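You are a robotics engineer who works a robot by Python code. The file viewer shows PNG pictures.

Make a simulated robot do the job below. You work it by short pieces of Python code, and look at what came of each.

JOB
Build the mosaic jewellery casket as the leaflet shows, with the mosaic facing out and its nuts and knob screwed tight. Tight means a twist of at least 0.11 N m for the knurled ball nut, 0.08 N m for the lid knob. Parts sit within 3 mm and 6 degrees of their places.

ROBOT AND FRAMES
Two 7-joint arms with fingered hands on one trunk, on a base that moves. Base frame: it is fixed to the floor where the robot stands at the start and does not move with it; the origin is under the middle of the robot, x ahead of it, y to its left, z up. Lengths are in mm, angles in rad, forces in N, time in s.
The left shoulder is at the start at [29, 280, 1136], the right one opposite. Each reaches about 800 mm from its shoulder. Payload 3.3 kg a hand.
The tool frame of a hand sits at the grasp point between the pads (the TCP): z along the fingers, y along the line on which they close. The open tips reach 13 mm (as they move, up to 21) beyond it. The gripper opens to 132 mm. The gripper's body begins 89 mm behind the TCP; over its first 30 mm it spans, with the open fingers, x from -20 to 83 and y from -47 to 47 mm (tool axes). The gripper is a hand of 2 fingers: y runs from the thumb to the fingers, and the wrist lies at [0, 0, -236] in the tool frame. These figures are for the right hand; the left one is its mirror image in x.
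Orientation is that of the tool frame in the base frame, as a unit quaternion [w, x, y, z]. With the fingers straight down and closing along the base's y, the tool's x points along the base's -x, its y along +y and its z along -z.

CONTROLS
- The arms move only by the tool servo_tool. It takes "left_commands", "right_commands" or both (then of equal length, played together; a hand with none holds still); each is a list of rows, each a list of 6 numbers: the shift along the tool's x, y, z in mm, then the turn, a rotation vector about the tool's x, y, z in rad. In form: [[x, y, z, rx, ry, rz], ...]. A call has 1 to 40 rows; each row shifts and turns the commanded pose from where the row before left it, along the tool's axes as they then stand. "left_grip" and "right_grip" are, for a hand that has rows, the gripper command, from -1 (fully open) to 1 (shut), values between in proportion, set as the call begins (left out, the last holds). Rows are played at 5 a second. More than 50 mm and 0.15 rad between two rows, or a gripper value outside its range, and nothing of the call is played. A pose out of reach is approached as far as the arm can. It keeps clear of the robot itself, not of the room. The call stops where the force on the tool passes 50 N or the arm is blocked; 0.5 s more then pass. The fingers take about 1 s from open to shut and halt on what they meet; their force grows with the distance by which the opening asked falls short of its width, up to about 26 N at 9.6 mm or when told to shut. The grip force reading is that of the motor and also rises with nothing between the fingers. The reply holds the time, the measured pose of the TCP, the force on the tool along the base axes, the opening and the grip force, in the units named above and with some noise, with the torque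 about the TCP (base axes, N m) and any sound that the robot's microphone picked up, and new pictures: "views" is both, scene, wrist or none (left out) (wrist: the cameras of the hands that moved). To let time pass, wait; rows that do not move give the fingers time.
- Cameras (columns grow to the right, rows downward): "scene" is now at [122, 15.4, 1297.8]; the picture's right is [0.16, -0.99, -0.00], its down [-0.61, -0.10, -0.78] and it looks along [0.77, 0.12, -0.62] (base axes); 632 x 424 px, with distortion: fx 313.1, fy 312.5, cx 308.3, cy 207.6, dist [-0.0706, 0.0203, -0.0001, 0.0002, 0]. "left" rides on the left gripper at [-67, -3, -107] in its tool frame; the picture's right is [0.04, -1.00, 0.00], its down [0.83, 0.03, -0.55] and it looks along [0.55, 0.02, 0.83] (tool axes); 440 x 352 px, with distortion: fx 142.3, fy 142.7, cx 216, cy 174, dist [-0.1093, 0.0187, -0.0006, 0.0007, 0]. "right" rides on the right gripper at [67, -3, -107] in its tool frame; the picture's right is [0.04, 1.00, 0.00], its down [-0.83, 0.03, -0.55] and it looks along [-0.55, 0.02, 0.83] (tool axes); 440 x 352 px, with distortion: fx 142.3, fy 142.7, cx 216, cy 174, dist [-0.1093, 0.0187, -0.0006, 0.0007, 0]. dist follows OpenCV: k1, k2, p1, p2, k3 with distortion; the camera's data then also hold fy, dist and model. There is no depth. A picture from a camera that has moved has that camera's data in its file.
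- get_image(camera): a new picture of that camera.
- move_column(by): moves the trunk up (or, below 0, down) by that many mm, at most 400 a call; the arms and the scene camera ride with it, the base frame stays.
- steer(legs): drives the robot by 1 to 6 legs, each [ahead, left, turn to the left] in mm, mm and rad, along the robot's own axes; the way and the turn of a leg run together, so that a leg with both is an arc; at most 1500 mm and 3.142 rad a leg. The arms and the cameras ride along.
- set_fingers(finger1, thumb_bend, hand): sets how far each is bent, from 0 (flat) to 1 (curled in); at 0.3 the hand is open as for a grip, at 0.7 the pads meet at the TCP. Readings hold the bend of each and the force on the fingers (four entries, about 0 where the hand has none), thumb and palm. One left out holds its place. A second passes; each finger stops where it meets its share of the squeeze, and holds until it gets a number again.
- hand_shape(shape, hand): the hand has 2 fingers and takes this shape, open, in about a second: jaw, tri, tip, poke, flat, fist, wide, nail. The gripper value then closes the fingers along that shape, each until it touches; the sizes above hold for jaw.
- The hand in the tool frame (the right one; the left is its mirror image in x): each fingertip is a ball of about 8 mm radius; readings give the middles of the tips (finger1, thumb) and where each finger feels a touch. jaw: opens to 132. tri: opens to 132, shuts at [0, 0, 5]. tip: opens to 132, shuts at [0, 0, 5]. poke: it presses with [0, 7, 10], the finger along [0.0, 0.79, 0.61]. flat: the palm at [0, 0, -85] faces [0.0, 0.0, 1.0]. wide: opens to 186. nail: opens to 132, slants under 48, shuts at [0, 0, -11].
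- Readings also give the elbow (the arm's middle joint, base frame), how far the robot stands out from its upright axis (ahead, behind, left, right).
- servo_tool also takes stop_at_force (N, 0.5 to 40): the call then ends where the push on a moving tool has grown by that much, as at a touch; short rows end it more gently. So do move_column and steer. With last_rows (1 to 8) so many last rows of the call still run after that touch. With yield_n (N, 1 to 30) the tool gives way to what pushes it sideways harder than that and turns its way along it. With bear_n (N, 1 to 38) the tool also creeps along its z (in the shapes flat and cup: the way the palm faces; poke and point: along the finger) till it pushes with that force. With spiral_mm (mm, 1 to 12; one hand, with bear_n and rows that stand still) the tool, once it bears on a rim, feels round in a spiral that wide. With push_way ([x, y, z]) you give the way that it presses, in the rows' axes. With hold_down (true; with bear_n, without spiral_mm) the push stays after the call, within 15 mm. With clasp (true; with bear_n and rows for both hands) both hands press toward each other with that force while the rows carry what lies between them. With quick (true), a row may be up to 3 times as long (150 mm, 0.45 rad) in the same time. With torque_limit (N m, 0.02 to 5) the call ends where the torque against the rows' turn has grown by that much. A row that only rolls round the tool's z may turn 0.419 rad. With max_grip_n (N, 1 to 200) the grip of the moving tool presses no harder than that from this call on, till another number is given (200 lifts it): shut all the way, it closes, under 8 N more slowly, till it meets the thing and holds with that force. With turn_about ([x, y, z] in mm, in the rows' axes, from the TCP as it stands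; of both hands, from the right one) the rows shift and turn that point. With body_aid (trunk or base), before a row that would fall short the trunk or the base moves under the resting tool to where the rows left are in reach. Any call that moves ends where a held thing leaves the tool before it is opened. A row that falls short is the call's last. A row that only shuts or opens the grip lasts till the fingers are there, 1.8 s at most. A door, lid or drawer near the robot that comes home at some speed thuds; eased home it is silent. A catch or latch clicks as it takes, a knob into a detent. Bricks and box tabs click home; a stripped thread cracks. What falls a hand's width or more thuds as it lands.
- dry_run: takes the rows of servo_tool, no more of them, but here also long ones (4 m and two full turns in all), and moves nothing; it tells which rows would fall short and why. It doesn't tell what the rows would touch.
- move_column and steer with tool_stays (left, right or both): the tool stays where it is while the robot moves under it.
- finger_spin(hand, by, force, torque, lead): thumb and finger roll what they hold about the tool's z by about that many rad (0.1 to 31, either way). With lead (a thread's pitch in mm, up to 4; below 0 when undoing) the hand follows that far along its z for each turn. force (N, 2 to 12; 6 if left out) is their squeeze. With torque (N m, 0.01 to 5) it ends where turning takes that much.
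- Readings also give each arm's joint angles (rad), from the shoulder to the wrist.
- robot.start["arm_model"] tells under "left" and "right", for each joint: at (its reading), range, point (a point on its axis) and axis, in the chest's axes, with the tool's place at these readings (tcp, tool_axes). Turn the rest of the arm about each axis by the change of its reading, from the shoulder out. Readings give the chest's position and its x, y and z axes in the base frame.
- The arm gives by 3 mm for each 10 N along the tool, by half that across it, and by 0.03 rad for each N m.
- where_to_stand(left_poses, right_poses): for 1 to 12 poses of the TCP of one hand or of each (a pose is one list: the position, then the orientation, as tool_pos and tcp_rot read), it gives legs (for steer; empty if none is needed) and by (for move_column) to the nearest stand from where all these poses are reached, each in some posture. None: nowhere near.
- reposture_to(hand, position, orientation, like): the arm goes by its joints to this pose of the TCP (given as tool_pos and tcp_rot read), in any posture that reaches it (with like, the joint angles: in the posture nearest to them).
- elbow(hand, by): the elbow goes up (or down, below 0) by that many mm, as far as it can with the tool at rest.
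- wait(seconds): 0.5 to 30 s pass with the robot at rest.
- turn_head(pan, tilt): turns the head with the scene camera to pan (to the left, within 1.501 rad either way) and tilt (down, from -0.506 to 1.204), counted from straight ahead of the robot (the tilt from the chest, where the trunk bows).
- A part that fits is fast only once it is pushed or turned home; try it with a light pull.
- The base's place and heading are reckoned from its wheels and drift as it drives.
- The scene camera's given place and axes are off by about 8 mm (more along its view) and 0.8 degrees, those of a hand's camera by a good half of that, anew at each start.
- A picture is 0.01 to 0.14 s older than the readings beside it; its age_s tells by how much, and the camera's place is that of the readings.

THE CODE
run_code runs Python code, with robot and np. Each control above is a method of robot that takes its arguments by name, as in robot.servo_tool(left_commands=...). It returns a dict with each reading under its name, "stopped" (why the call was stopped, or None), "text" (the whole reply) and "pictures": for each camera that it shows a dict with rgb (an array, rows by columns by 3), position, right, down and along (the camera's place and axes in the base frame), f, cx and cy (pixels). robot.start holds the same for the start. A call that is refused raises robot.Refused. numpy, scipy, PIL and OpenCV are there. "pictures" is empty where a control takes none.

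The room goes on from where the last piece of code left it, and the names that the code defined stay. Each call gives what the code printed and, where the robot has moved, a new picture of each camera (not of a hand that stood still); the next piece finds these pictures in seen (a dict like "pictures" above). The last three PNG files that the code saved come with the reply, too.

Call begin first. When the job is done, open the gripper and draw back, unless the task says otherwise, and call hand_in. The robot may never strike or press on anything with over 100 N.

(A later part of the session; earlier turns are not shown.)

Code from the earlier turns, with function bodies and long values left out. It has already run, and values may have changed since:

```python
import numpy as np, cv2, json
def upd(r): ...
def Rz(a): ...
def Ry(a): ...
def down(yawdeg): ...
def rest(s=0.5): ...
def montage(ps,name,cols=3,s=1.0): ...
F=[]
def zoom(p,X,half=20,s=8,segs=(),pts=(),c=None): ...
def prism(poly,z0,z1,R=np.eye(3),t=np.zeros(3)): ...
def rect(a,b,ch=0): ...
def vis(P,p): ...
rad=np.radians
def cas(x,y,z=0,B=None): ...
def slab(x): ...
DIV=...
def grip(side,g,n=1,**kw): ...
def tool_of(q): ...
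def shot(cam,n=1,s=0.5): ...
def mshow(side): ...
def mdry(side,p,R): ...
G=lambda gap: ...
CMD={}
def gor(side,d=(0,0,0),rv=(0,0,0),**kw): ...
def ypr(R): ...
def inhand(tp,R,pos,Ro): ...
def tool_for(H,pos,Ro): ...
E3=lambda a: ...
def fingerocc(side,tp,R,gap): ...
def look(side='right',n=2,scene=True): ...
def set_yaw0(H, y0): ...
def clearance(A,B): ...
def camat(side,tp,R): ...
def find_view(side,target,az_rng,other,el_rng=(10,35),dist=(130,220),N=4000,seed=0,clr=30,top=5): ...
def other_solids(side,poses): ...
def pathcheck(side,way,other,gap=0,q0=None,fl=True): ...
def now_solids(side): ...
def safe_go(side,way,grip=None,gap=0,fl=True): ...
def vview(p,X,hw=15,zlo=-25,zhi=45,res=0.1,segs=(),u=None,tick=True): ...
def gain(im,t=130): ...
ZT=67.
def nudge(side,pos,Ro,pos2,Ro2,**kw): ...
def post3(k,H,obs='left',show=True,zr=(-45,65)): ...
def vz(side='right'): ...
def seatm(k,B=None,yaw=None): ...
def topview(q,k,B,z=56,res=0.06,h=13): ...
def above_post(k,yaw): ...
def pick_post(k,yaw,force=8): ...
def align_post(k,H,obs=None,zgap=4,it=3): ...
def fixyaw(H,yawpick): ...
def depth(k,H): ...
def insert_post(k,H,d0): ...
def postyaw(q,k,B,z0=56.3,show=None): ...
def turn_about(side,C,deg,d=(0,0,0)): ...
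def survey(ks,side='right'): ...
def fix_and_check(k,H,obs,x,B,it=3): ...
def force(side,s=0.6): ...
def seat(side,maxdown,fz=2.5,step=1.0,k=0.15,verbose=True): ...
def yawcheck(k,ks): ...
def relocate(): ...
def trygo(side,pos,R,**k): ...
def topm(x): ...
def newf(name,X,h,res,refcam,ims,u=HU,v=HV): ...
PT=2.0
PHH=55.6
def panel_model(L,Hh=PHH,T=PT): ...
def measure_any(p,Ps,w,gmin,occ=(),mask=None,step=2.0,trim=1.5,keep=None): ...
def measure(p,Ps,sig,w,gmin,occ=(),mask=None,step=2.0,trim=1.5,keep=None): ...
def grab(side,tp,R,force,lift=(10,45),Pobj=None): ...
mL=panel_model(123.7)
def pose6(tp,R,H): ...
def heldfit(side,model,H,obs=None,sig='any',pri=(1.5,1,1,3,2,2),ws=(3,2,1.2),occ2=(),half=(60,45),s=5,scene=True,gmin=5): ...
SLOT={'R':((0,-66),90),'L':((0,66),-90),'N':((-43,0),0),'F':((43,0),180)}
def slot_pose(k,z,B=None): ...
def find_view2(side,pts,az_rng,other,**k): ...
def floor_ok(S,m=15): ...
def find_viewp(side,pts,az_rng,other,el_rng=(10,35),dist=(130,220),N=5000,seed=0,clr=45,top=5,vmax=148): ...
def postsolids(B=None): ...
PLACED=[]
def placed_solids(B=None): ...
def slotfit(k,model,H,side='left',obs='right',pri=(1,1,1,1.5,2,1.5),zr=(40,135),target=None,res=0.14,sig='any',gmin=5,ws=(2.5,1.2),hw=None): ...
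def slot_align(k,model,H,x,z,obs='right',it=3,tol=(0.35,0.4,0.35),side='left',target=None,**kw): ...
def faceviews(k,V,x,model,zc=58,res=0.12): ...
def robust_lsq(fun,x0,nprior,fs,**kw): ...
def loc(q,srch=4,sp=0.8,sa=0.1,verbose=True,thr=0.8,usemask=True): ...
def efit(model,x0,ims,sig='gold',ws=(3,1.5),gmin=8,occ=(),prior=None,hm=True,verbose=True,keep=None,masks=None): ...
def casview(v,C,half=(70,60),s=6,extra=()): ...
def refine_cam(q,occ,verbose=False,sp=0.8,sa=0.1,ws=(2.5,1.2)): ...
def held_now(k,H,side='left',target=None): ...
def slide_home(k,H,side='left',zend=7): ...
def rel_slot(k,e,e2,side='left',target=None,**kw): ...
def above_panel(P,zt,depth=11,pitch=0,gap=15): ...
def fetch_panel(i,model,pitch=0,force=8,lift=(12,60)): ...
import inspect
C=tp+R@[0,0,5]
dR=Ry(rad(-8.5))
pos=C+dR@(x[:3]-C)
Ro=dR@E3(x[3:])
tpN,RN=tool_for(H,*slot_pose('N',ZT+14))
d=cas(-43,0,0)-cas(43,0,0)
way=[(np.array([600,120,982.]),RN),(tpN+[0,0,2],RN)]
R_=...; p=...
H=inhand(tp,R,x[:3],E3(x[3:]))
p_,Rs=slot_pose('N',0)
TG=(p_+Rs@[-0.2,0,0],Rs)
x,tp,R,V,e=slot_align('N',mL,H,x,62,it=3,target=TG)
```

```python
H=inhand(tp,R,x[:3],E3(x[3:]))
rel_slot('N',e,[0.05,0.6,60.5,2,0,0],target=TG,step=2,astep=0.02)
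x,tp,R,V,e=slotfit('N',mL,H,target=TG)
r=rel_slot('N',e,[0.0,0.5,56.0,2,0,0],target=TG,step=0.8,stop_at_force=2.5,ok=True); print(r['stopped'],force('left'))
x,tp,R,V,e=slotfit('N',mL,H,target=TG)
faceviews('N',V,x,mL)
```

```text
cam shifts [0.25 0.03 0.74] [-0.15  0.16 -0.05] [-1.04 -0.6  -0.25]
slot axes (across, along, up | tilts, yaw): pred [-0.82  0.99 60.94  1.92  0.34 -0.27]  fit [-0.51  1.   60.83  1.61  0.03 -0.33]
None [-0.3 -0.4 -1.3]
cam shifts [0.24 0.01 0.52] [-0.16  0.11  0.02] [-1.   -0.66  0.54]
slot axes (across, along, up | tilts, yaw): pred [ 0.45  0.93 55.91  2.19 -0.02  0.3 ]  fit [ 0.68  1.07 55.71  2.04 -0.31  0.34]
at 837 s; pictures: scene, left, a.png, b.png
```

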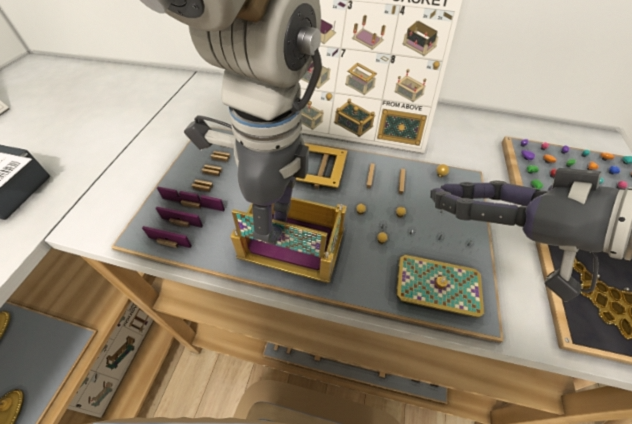

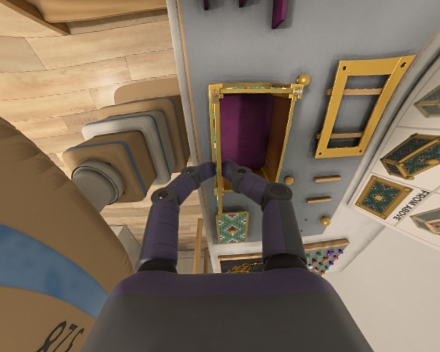

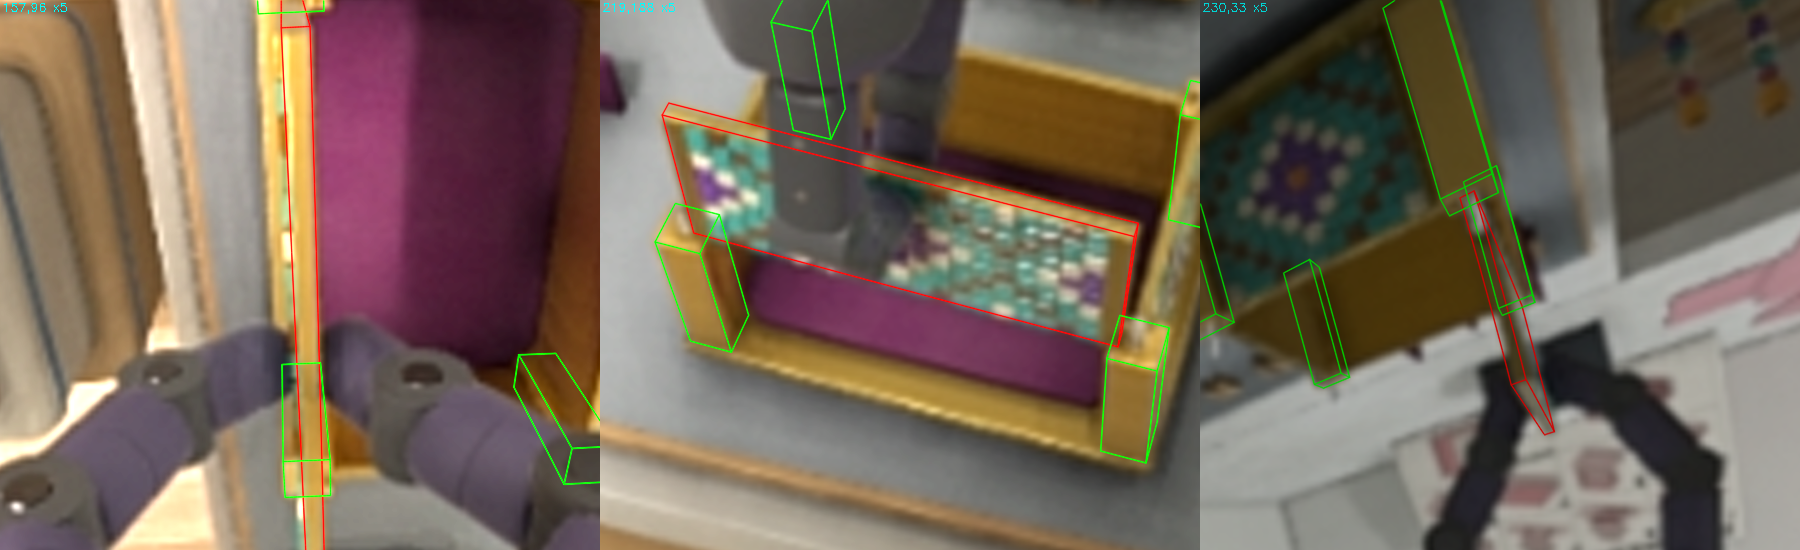

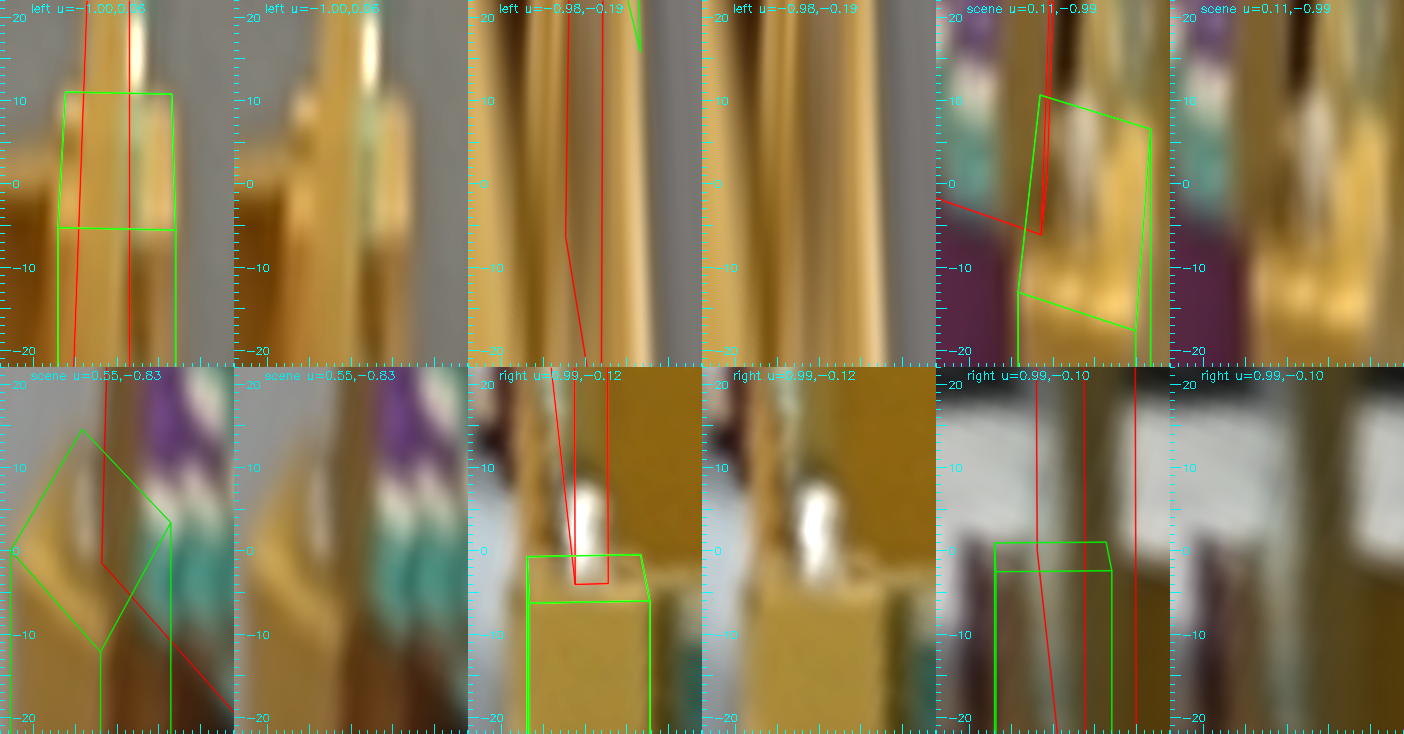

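```python
e2=e.copy(); e2[1]-=1.0; e2[0]-=0.25; e2[5]-=0.15
rel_slot('N',e,e2,target=TG,step=0.5); print(force('left'))
e3=e2.copy(); e3[2]=51; e3[3]=0.4
r=rel_slot('N',e2,e3,target=TG,step=0.8,stop_at_force=2.5,ok=True); print(r['stopped'],force('left'))
x,tp,R,V,e=slotfit('N',mL,H,target=TG)
```

```text
[-0.4  0.6 -1.1]
None [-0.1 -0.9 -0.6]
cam shifts [ 0.35 -0.05  0.98] [-0.14  0.06 -0.  ] [-1.   -0.71 -0.26]
slot axes (across, along, up | tilts, yaw): pred [ 0.64  0.14 51.14  0.67  0.25  0.26]  fit [ 0.4   2.24 51.6   3.42  0.27  0.67]
at 841 s; pictures: scene, left, a.png
```

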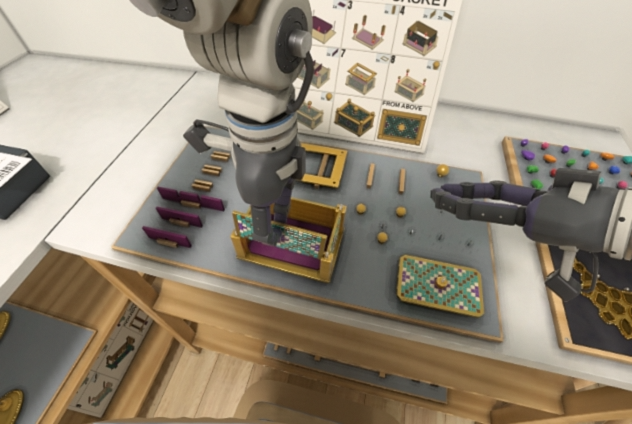

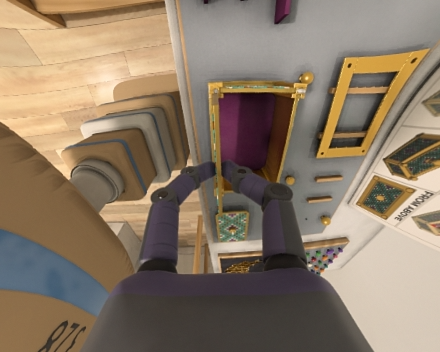

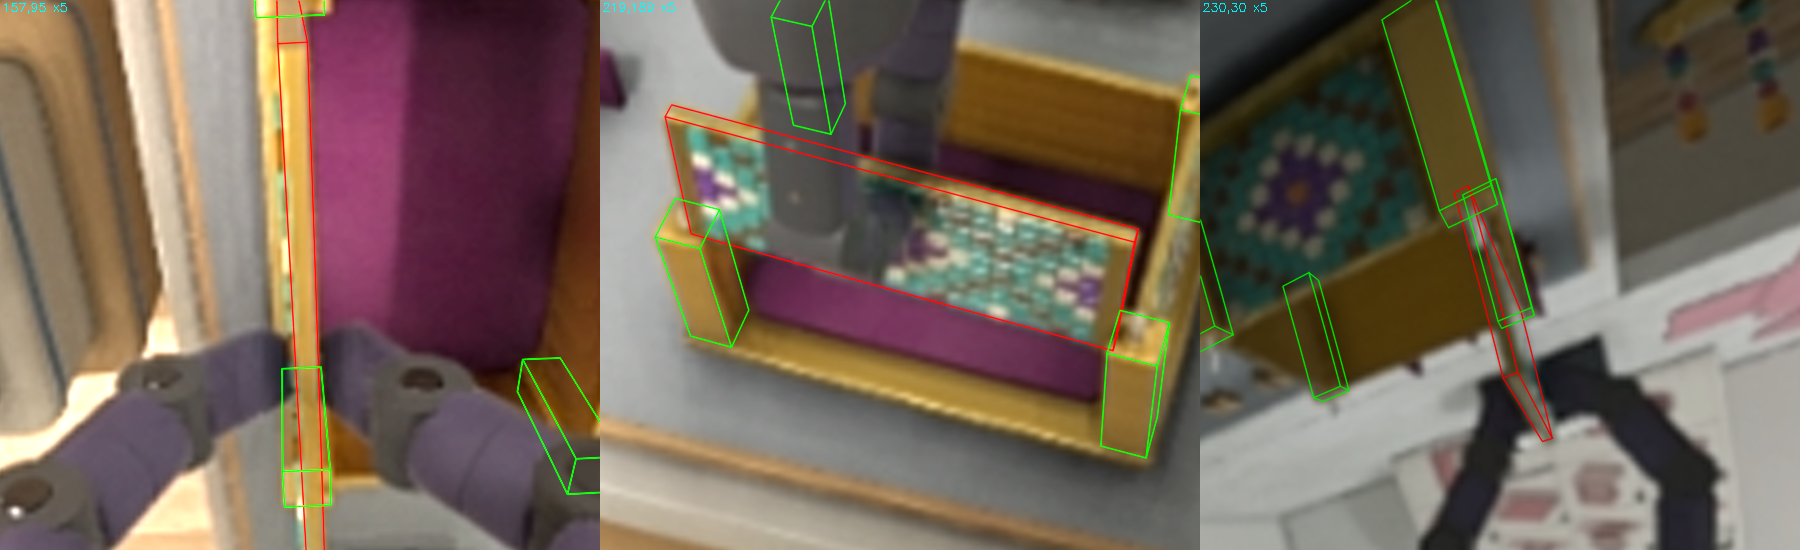

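```python
H=inhand(tp,R,x[:3],E3(x[3:]))
e2=e.copy(); e2[2]+=2.5
rel_slot('N',e,e2,target=TG,step=1); print(force('left'))
e3=np.array([0.3,0.0,e2[2],e2[3],0.1,0.1])
r=rel_slot('N',e2,e3,target=TG,step=0.6,stop_at_force=2.5,ok=True); print(r['stopped'],force('left'))
x,tp,R,V,e=slotfit('N',mL,H,target=TG)
faceviews('N',V,x,mL)
```

```text
[ 0.2  0.3 -0.5]
None [ 0.7 -0.7 -0.3]
cam shifts [0.6  0.09 0.79] [-0.18  0.07 -0.05] [-1.08 -0.75  0.07]
slot axes (across, along, up | tilts, yaw): pred [-0.85  0.22 54.    3.56  0.32  0.2 ]  fit [-0.05 -0.17 54.45  2.43 -0.64  0.21]
at 845 s; pictures: scene, a.png, b.png
```

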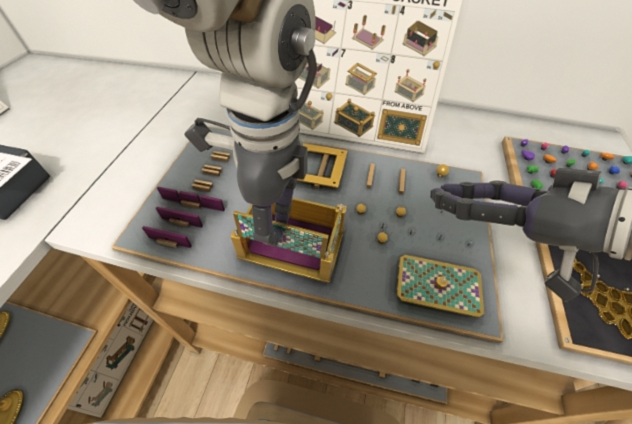

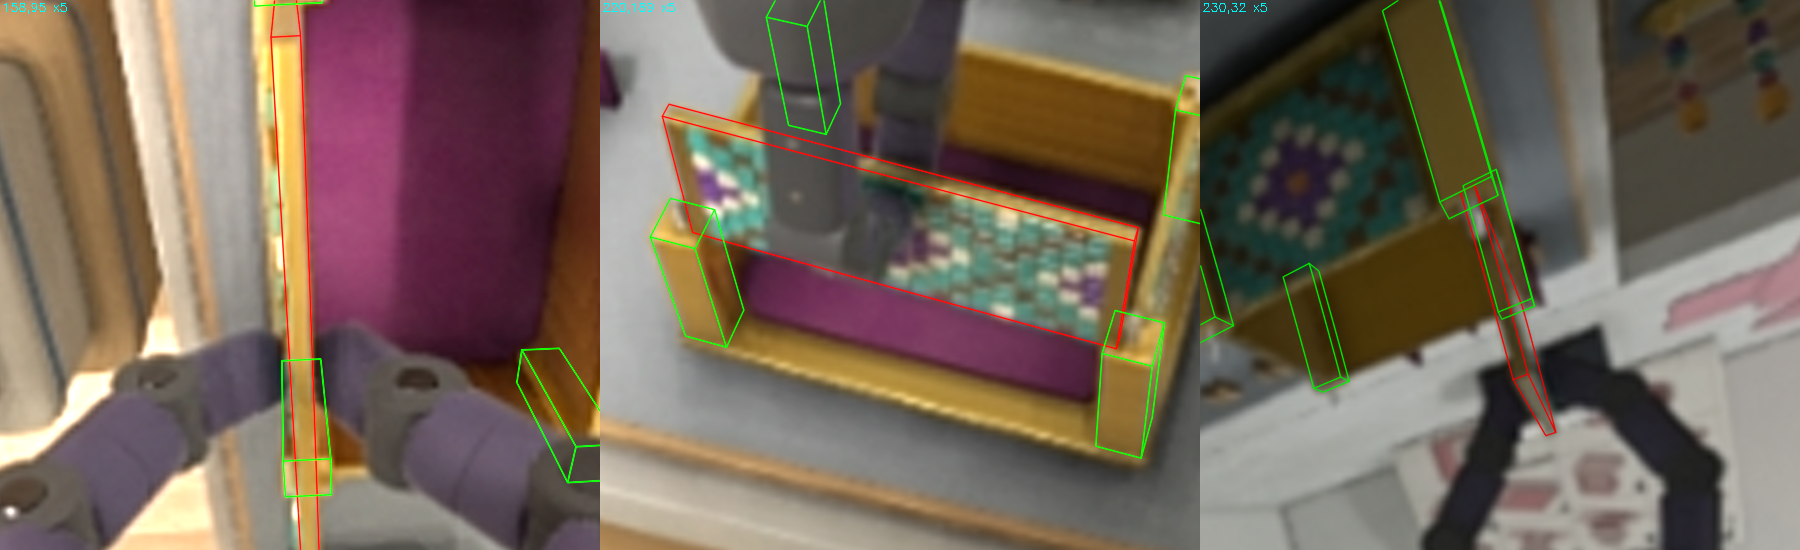

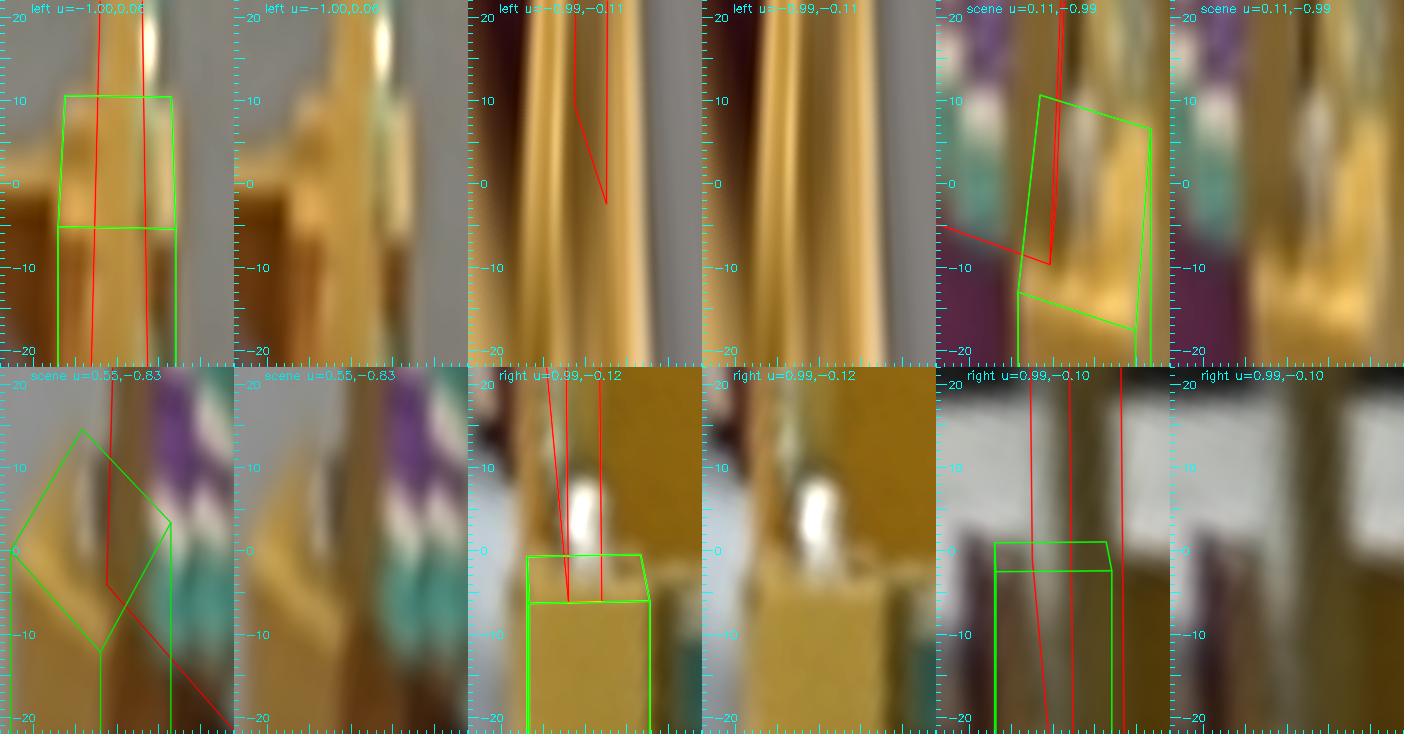

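```python
H=inhand(tp,R,x[:3],E3(x[3:]))
e2=np.array([0.3,-0.3,54.3,2.2,-0.3,0.05])
rel_slot('N',e,e2,target=TG,step=1)
e3=np.array([0.3,-0.3,50,0.5,-0.3,0.05])
r=rel_slot('N',e2,e3,target=TG,step=0.7,stop_at_force=2.5,ok=True); print(r['stopped'],force('left'))
x,tp,R,V,e=slotfit('N',mL,H,target=TG)
```

```text
None [ 0.   0.1 -2.2]
cam shifts [ 0.47 -0.12  1.17] [-0.22  0.03  0.  ] [-1.05 -0.74  0.72]
slot axes (across, along, up | tilts, yaw): pred [ 0.49 -0.14 49.96  0.59 -0.56 -0.26]  fit [ 0.59 -0.1  50.09  0.64 -0.69 -0.24]
at 848 s; pictures: scene, left, a.png
```

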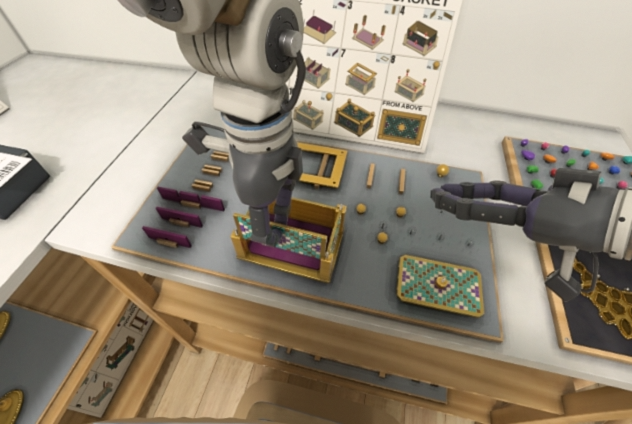

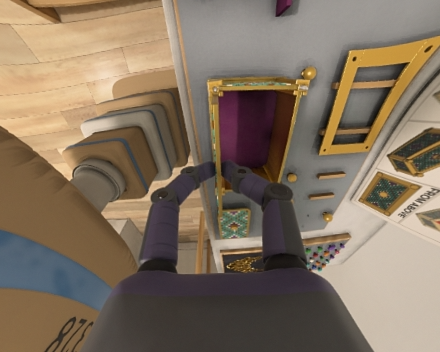

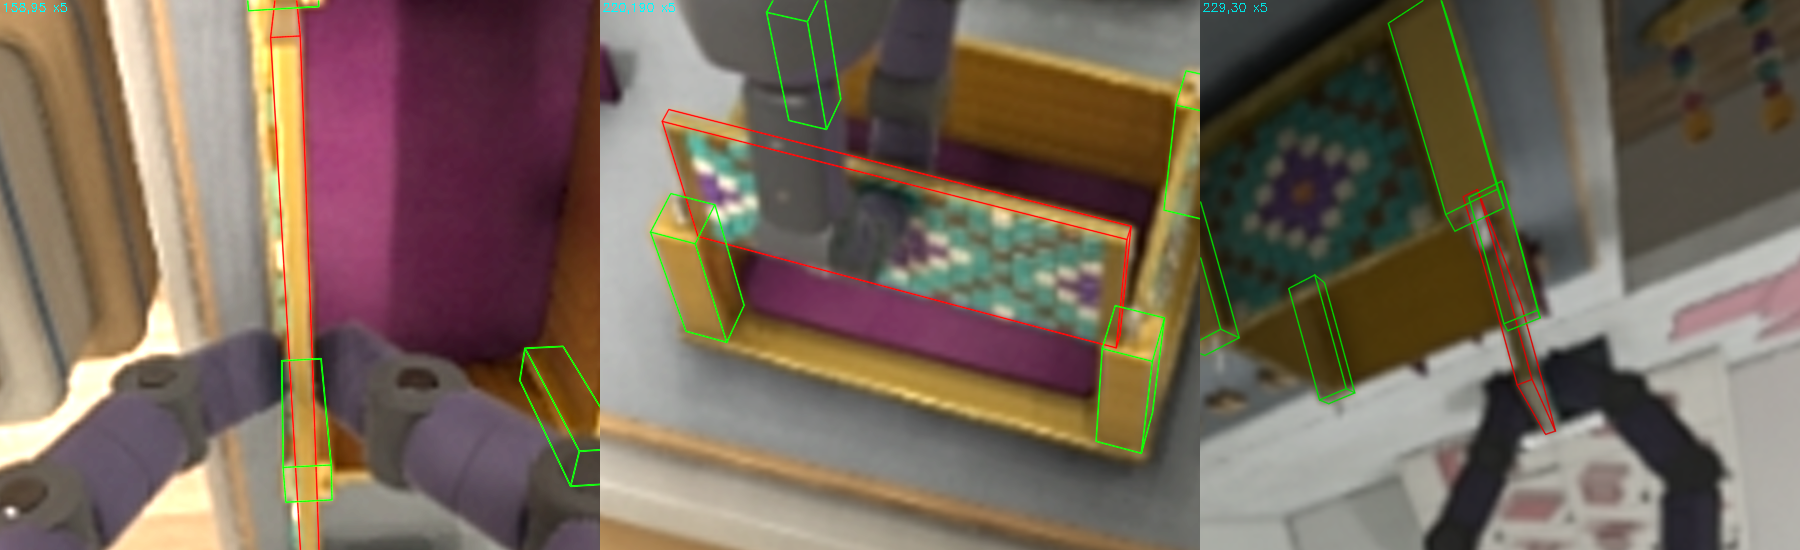

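```python
rel_slot('N',e,[0.3,-0.1,46,0.2,-0.2,-0.1],target=TG,step=1.5,stop_at_force=3)
e=slide_home('N',H); print(e); mshow('left')
x,tp,R,V,e=slotfit('N',mL,H,target=TG)
```

```text
now [ 0.35 -0.46 46.81  0.03 -0.07 -0.36] [0.1, -0.6, -0.8]
  now [ 0.49 -0.4  24.95  0.06 -0.05 -0.31] [0.3, 1.6, -1.2]
  now [ 0.21 -0.52  6.49 -0.06 -0.11 -0.21] [0.4, 2.2, -0.2]
seat: went 9.0 F [1.1 1.  2.9] gap 2.7
  now [ 0.54 -0.6   0.02  0.11 -0.14 -0.22] [0.0, 0.7, 3.5]
[ 0.54 -0.6   0.02  0.11 -0.14 -0.22]
t=866.5 left p=[538.31  40.97 891.6 ] ypr=[85.07  2.1  -0.25] F=[0.0, 0.7, 3.5] M=[0.02, 0.03, -0.01] gap=2.7 gf=7.7 stop=None
cam shifts [ 0.15 -0.98  0.41] [-0.24  0.1  -0.13] [-1.02 -0.86  0.31]
slot axes (across, along, up | tilts, yaw): pred [ 0.68  0.24 -0.34  0.07 -0.14 -0.09]  fit [ 0.88  0.24  0.22  0.07 -0.38  0.37]
at 867 s; pictures: scene, left, a.png
```

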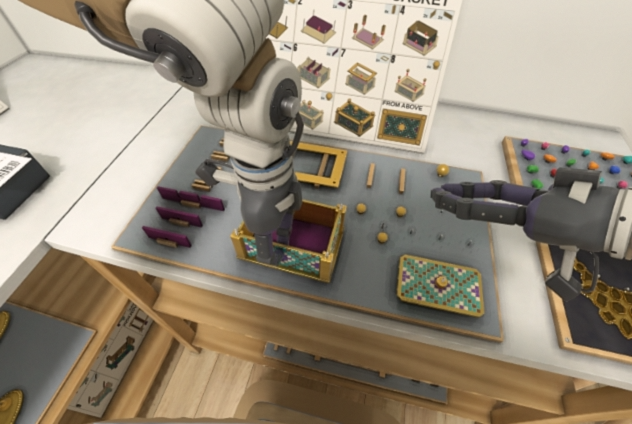

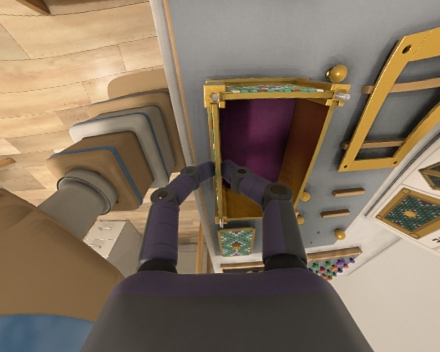

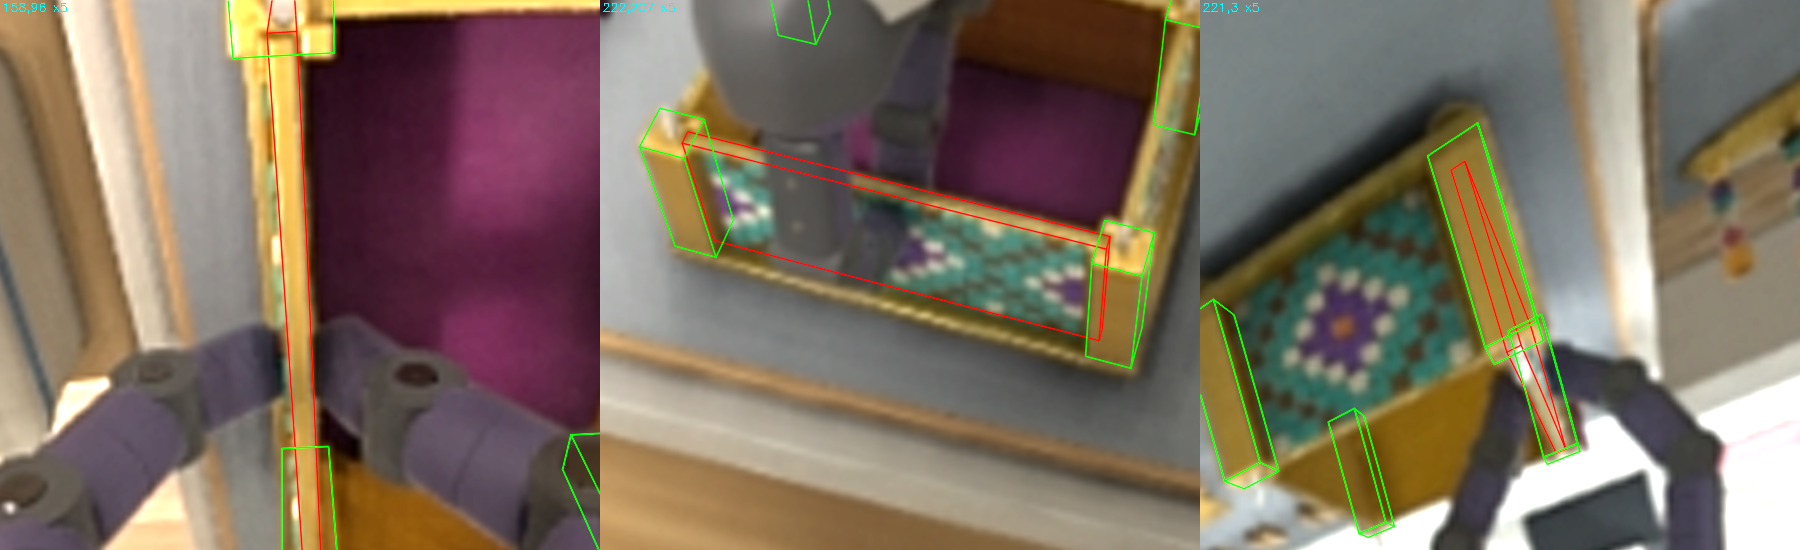

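```python
gor('left',[0,0,0.8]); grip('left',G(18)); rest(); gor('left',[0,0,70],step=10); PLACED.append('N')
trygo('left',[590,170,975],down(88),step=20)
upd(robot.turn_head(pan=0.25,tilt=0.75))
q,qs,tp,R,occ=look('left',3)
print(DIV); print([ (f['name'],f['on'],np.round(f['X'])) for f in F])
```

```text
[array([544.59, 238.09,  -2.23,   3.5 ,  78.75, 862.  ,  28.5 ]), array([586.24, 236.45,  -1.98,   3.56,  78.21, 862.2 ,  22.01]), array([628.56, 235.08,  -1.82,   4.28, 123.69, 861.21,  28.17])]
[('lid0', True, array([ 573., -152.,  847.])), ('lid1', True, array([ 570., -236.,  848.])), ('lid2', True, array([ 535., -151.,  847.])), ('lid3', True, array([ 532., -235.,  847.])), ('lid4', True, array([ 553., -157.,  848.])), ('lid5', True, array([ 550., -232.,  847.])), ('lid6', True, array([ 577., -194.,  848.])), ('fh0', True, array([813., 120., 845.])), ('fh1', True, array([808., -12., 844.])), ('fh2', True, array([727., 122., 844.])), ('fh3', True, array([722.,  -9., 844.])), ('leaf00', True, array([ 982.,  162., 1009.])), ('leaf01', True, array([ 978.,   67., 1009.])), ('leaf02', True, array([ 975.,  -29., 1008.])), ('leaf03', True, array([ 971., -124., 1009.])), ('leaf10', True, array([940., 164., 937.])), ('leaf11', True, array([937.,  68., 937.])), ('leaf12', True, array([934., -28., 937.])), ('leaf13', True, array([ 930., -124.,  936.])), ('leaf20', True, array([899., 166., 865.])), ('leaf21', True, array([895.,  70., 864.])), ('leaf22', True, array([892., -27., 864.])), ('leaf23', True, array([ 889., -124.,  864.])), ('matNL', False, array([521., 327., 830.])), ('matFL', False, array([836., 313., 840.])), ('matNR', False, array([ 499., -276.,  829.])), ('matFR', False, array([ 824., -290.,  828.]))]
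at 875 s; pictures: scene, left
```

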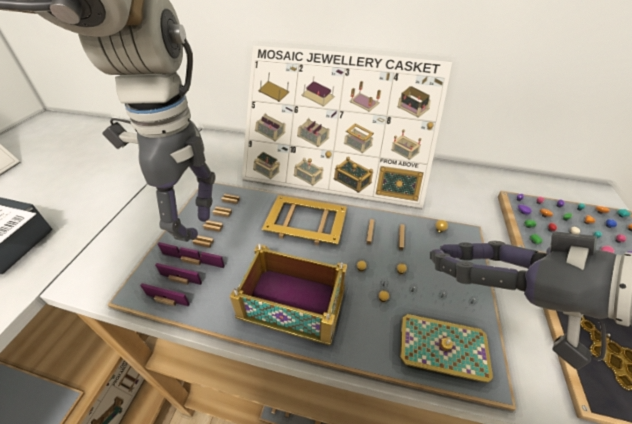

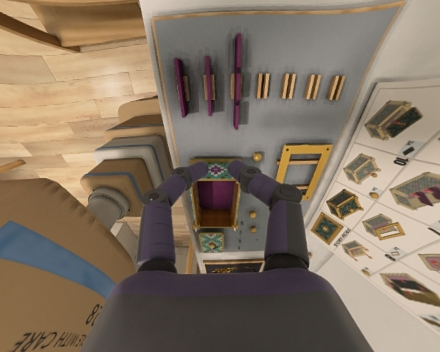

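```python
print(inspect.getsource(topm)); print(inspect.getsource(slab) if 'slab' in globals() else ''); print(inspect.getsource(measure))
upd(robot.turn_head(pan=0.55,tilt=0.8))
P=DIV[2]
tpk,Rk,q=above_panel(P,861.0,depth=4.5,gap=14)
qs=loc(shot('scene',3,0)); q=loc(shot('left',3,0))
def dmodel(L,Hh=30,T=4): return lambda x:[prism(rect(T,L/2),0,Hh,E3(x[3:6]),x[:3])]
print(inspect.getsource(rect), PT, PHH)
M=mL(np.r_[P[0],P[1],861-PHH,0,0,P[2]])
montage([gain(zoom(q,[P[0],P[1],861],(50,75),5,vis(M[0],q))),gain(zoom(qs,[P[0],P[1],850],(70,45),7))],'a.png',2)
```

```text
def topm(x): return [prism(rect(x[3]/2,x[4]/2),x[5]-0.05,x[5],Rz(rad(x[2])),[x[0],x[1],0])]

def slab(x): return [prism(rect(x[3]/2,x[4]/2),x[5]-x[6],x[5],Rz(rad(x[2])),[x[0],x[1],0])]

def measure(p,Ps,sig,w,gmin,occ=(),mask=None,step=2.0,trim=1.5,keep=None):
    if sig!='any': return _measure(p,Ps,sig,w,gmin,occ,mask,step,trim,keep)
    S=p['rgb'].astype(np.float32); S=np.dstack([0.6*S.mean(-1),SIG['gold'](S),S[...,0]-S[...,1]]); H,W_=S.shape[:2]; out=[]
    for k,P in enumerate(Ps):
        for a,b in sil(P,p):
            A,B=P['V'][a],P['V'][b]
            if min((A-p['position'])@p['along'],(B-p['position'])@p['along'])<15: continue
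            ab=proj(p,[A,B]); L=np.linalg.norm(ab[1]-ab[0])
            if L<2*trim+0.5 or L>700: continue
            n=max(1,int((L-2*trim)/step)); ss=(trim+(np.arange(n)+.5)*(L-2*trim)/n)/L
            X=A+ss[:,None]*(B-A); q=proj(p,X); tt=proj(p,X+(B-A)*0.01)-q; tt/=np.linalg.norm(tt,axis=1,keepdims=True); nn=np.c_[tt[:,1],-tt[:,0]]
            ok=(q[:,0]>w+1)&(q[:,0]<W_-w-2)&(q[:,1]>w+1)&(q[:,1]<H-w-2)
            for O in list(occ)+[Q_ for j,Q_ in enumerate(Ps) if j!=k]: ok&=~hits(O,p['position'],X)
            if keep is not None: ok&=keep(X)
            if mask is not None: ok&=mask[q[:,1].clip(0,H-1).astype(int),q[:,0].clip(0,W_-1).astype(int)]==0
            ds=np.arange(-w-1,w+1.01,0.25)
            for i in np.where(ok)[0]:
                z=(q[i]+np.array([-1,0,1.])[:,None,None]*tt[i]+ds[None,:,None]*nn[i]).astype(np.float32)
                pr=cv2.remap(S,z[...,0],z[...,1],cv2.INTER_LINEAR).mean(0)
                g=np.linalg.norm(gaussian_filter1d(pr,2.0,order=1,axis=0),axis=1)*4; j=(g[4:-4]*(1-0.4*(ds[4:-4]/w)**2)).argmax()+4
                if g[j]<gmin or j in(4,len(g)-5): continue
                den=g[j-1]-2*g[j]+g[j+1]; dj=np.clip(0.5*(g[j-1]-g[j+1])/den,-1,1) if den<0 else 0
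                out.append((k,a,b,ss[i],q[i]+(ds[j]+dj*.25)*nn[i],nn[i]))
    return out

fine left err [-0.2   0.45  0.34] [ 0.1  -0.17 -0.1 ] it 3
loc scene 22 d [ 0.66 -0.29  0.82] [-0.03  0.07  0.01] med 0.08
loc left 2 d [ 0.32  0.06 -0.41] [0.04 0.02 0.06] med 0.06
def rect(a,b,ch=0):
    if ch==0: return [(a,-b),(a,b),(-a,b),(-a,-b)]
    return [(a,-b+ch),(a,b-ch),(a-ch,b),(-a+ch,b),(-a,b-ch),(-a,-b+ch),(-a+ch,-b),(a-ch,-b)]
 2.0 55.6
at 882 s; pictures: scene, left, a.png
```

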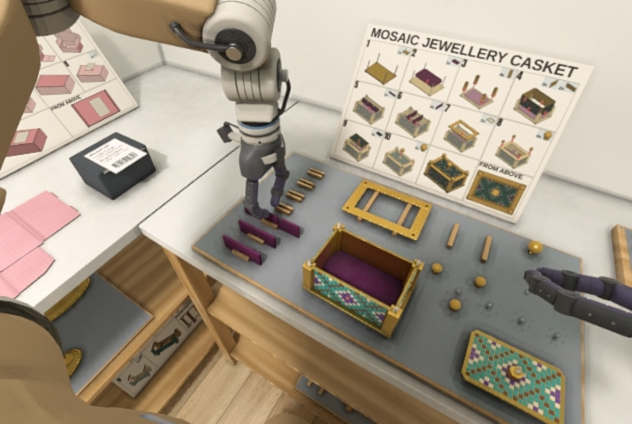

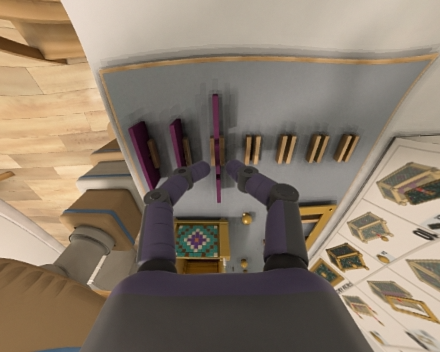

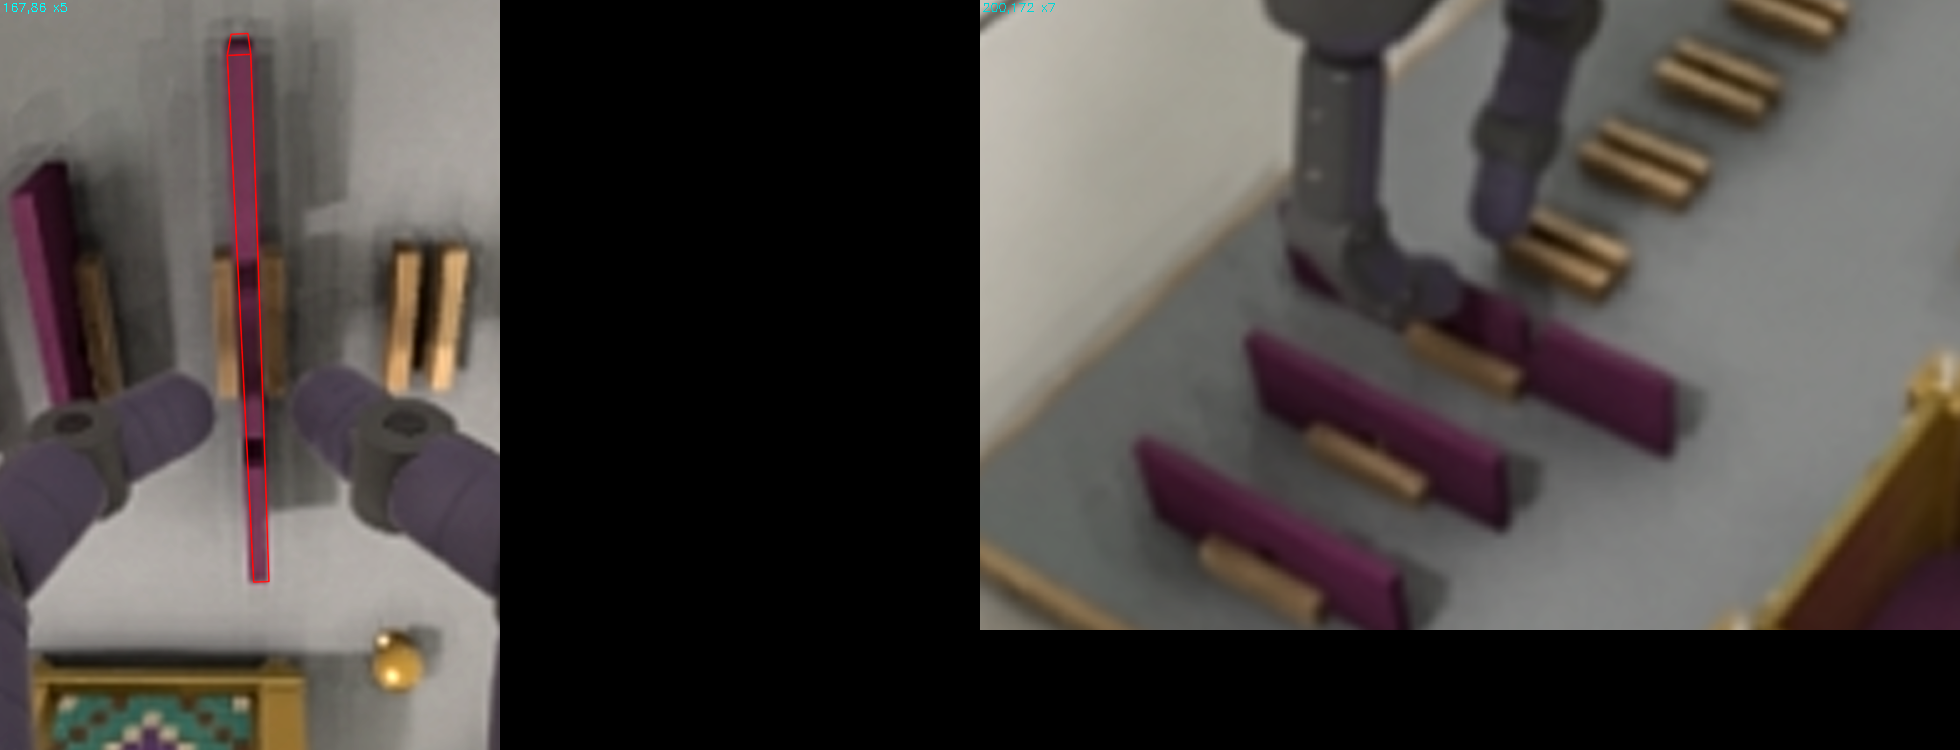

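```python
occ=fingerocc('left',*tool_of(q),14)
xx=efit(lambda x:[prism(rect(2,x[3]/2),830.6,x[4],Rz(rad(x[2])),[x[0],x[1],0])],[P[0],P[1],P[2],123.7,861],[q,qs],'purple',hm=False,occ=occ,ws=(2,1.2),prior=[1,1,1,2,2],keep=lambda X:X[:,2]>843)
t0,R0=grab('left',tpk,Rk,8,lift=(14,45))
mD=panel_model(123.7,30.4); H=inhand(t0,R0,[xx[0],xx[1],830.6],Rz(rad(xx[2]))); print(H)
x,tp,R,V=heldfit('left',mD,H,sig='purple')
```

```text
fit [628.37 235.15  -2.35 123.57 861.74] sd [0.18 0.77 0.24 1.54 0.63] n 94 med 0.29
fine left err [ 0.15  0.14 -0.15] [ 0.11 -0.07 -0.06] it 0
t=885.9 left p=[627.64 235.4  861.  ] ypr=[88.08 -0.16 -0.16] F=[0.1, 0.5, 0.3] M=[0.01, 0.04, 0.01] gap=0.7 gf=8.1 stop=None
jaw 0.7 [[0.2, 8.4, 5.8], [-0.4, -7.4, 4.8]] [0.7, 0.7] 8.1 [7.8, 0.0, 0.0, 0.0, 7.9, 0.1]
t=889.5 left p=[629.54 236.1  920.4 ] ypr=[88.08 -0.08 -0.08] F=[-0.6, 0.0, 0.4] M=[0.02, -0.02, 0.03] gap=0.7 gf=8.3 stop=None
jaw 0.7 [[0.2, 8.4, 5.8], [-0.4, -7.4, 4.8]] [0.7, 0.7] 8.3 [7.8, 0.0, 0.0, 0.0, 7.7, 0.0]
(array([ 0.14,  0.38, 30.75]), array([[ 0.01, -1.  , -0.  ],
       [-1.  , -0.01, -0.  ],
       [ 0.  ,  0.  , -1.  ]]))
fit [-0.15  0.42  2.03 -1.1  -1.93  0.28] sd [0.11 0.95 0.5  0.7  0.28 0.12] n 124 med 0.14
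pred [628.37 235.36 888.05   0.03  -0.13  -2.28] 
 fit [628.23 235.78 890.09  -1.08  -2.07  -2.01]
at 890 s; pictures: scene, left, a.png
```

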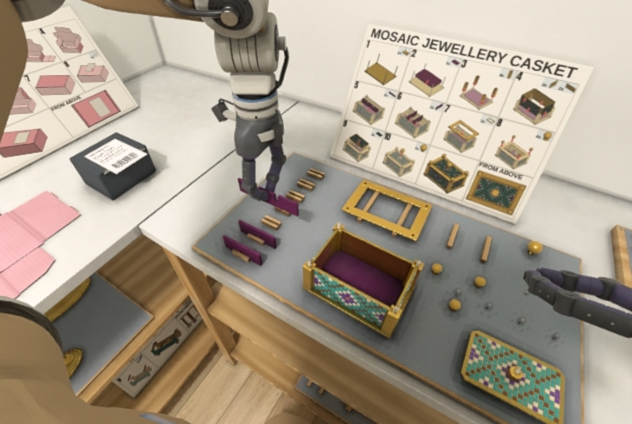

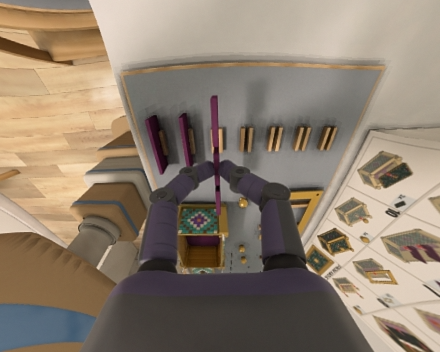

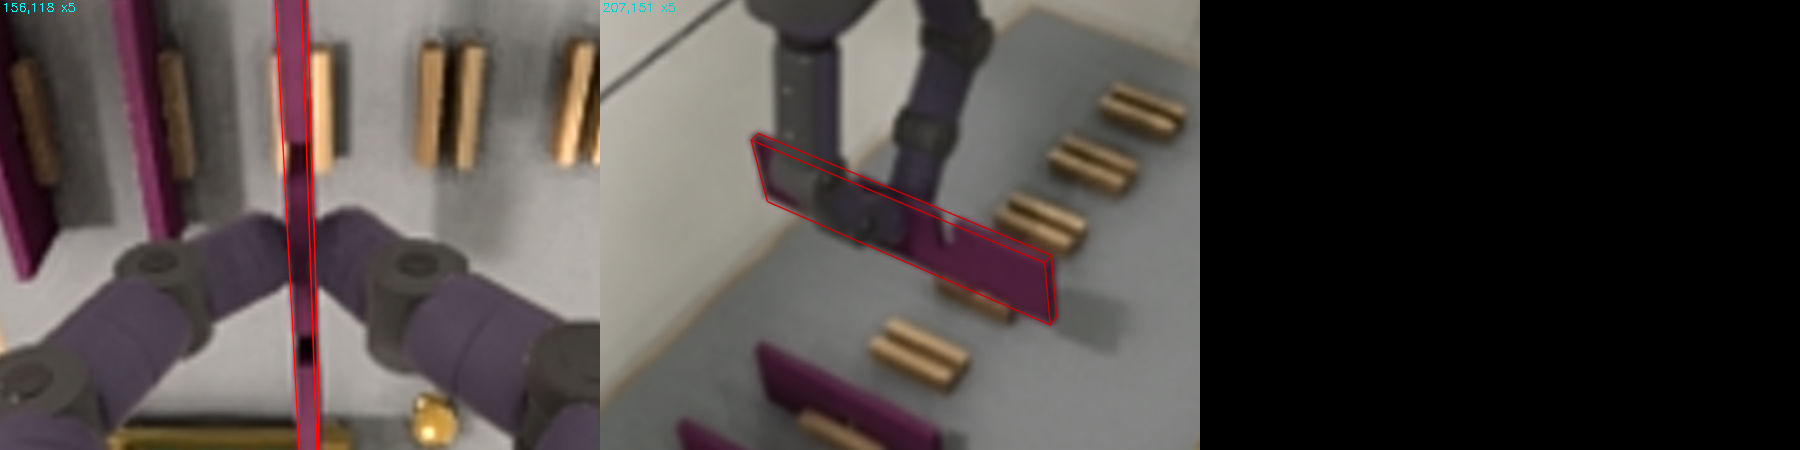

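```python
SLOT['D']=((0,0),0)
p,R_=CMD['right']; d=cas(0,0,0)-cas(-43,0,0); safe_go('right',[(p+d,R_)])
tpD,RD_=tool_for(H,*slot_pose('D',ZT+12)); print(tpD,ypr(RD_))
trygo('left',[628,235,tpD[2]+3],CMD['left'][1],step=15); trygo('left',tpD,RD_,step=20)
upd(robot.turn_head(pan=0.25,tilt=0.85))
x,tp,R,V,e=slotfit('D',mD,H,sig='purple')
C=tp+R@[0,0,5]
Rs=slot_pose('D',0)[1]
montage([gain(vview(V[2],C,65,-35,65,0.15,u=Rs[:,0]))],'b.png',1)
```

```text
path clearance 310 floor ok True ik err 0.0
[581.4   37.21 953.51] [86.27 -0.11 -0.06]
cam shifts [ 0.88 -0.28  0.61] [-0.3   0.17  0.06] [-1.33 -1.71 -0.56]
slot axes (across, along, up | tilts, yaw): pred [-0.67  0.73 76.01 -0.04  0.26  0.34]  fit [-0.69  0.09 79.23  0.35 -2.07  0.79]
at 896 s; pictures: scene, right, left, a.png, b.png
```

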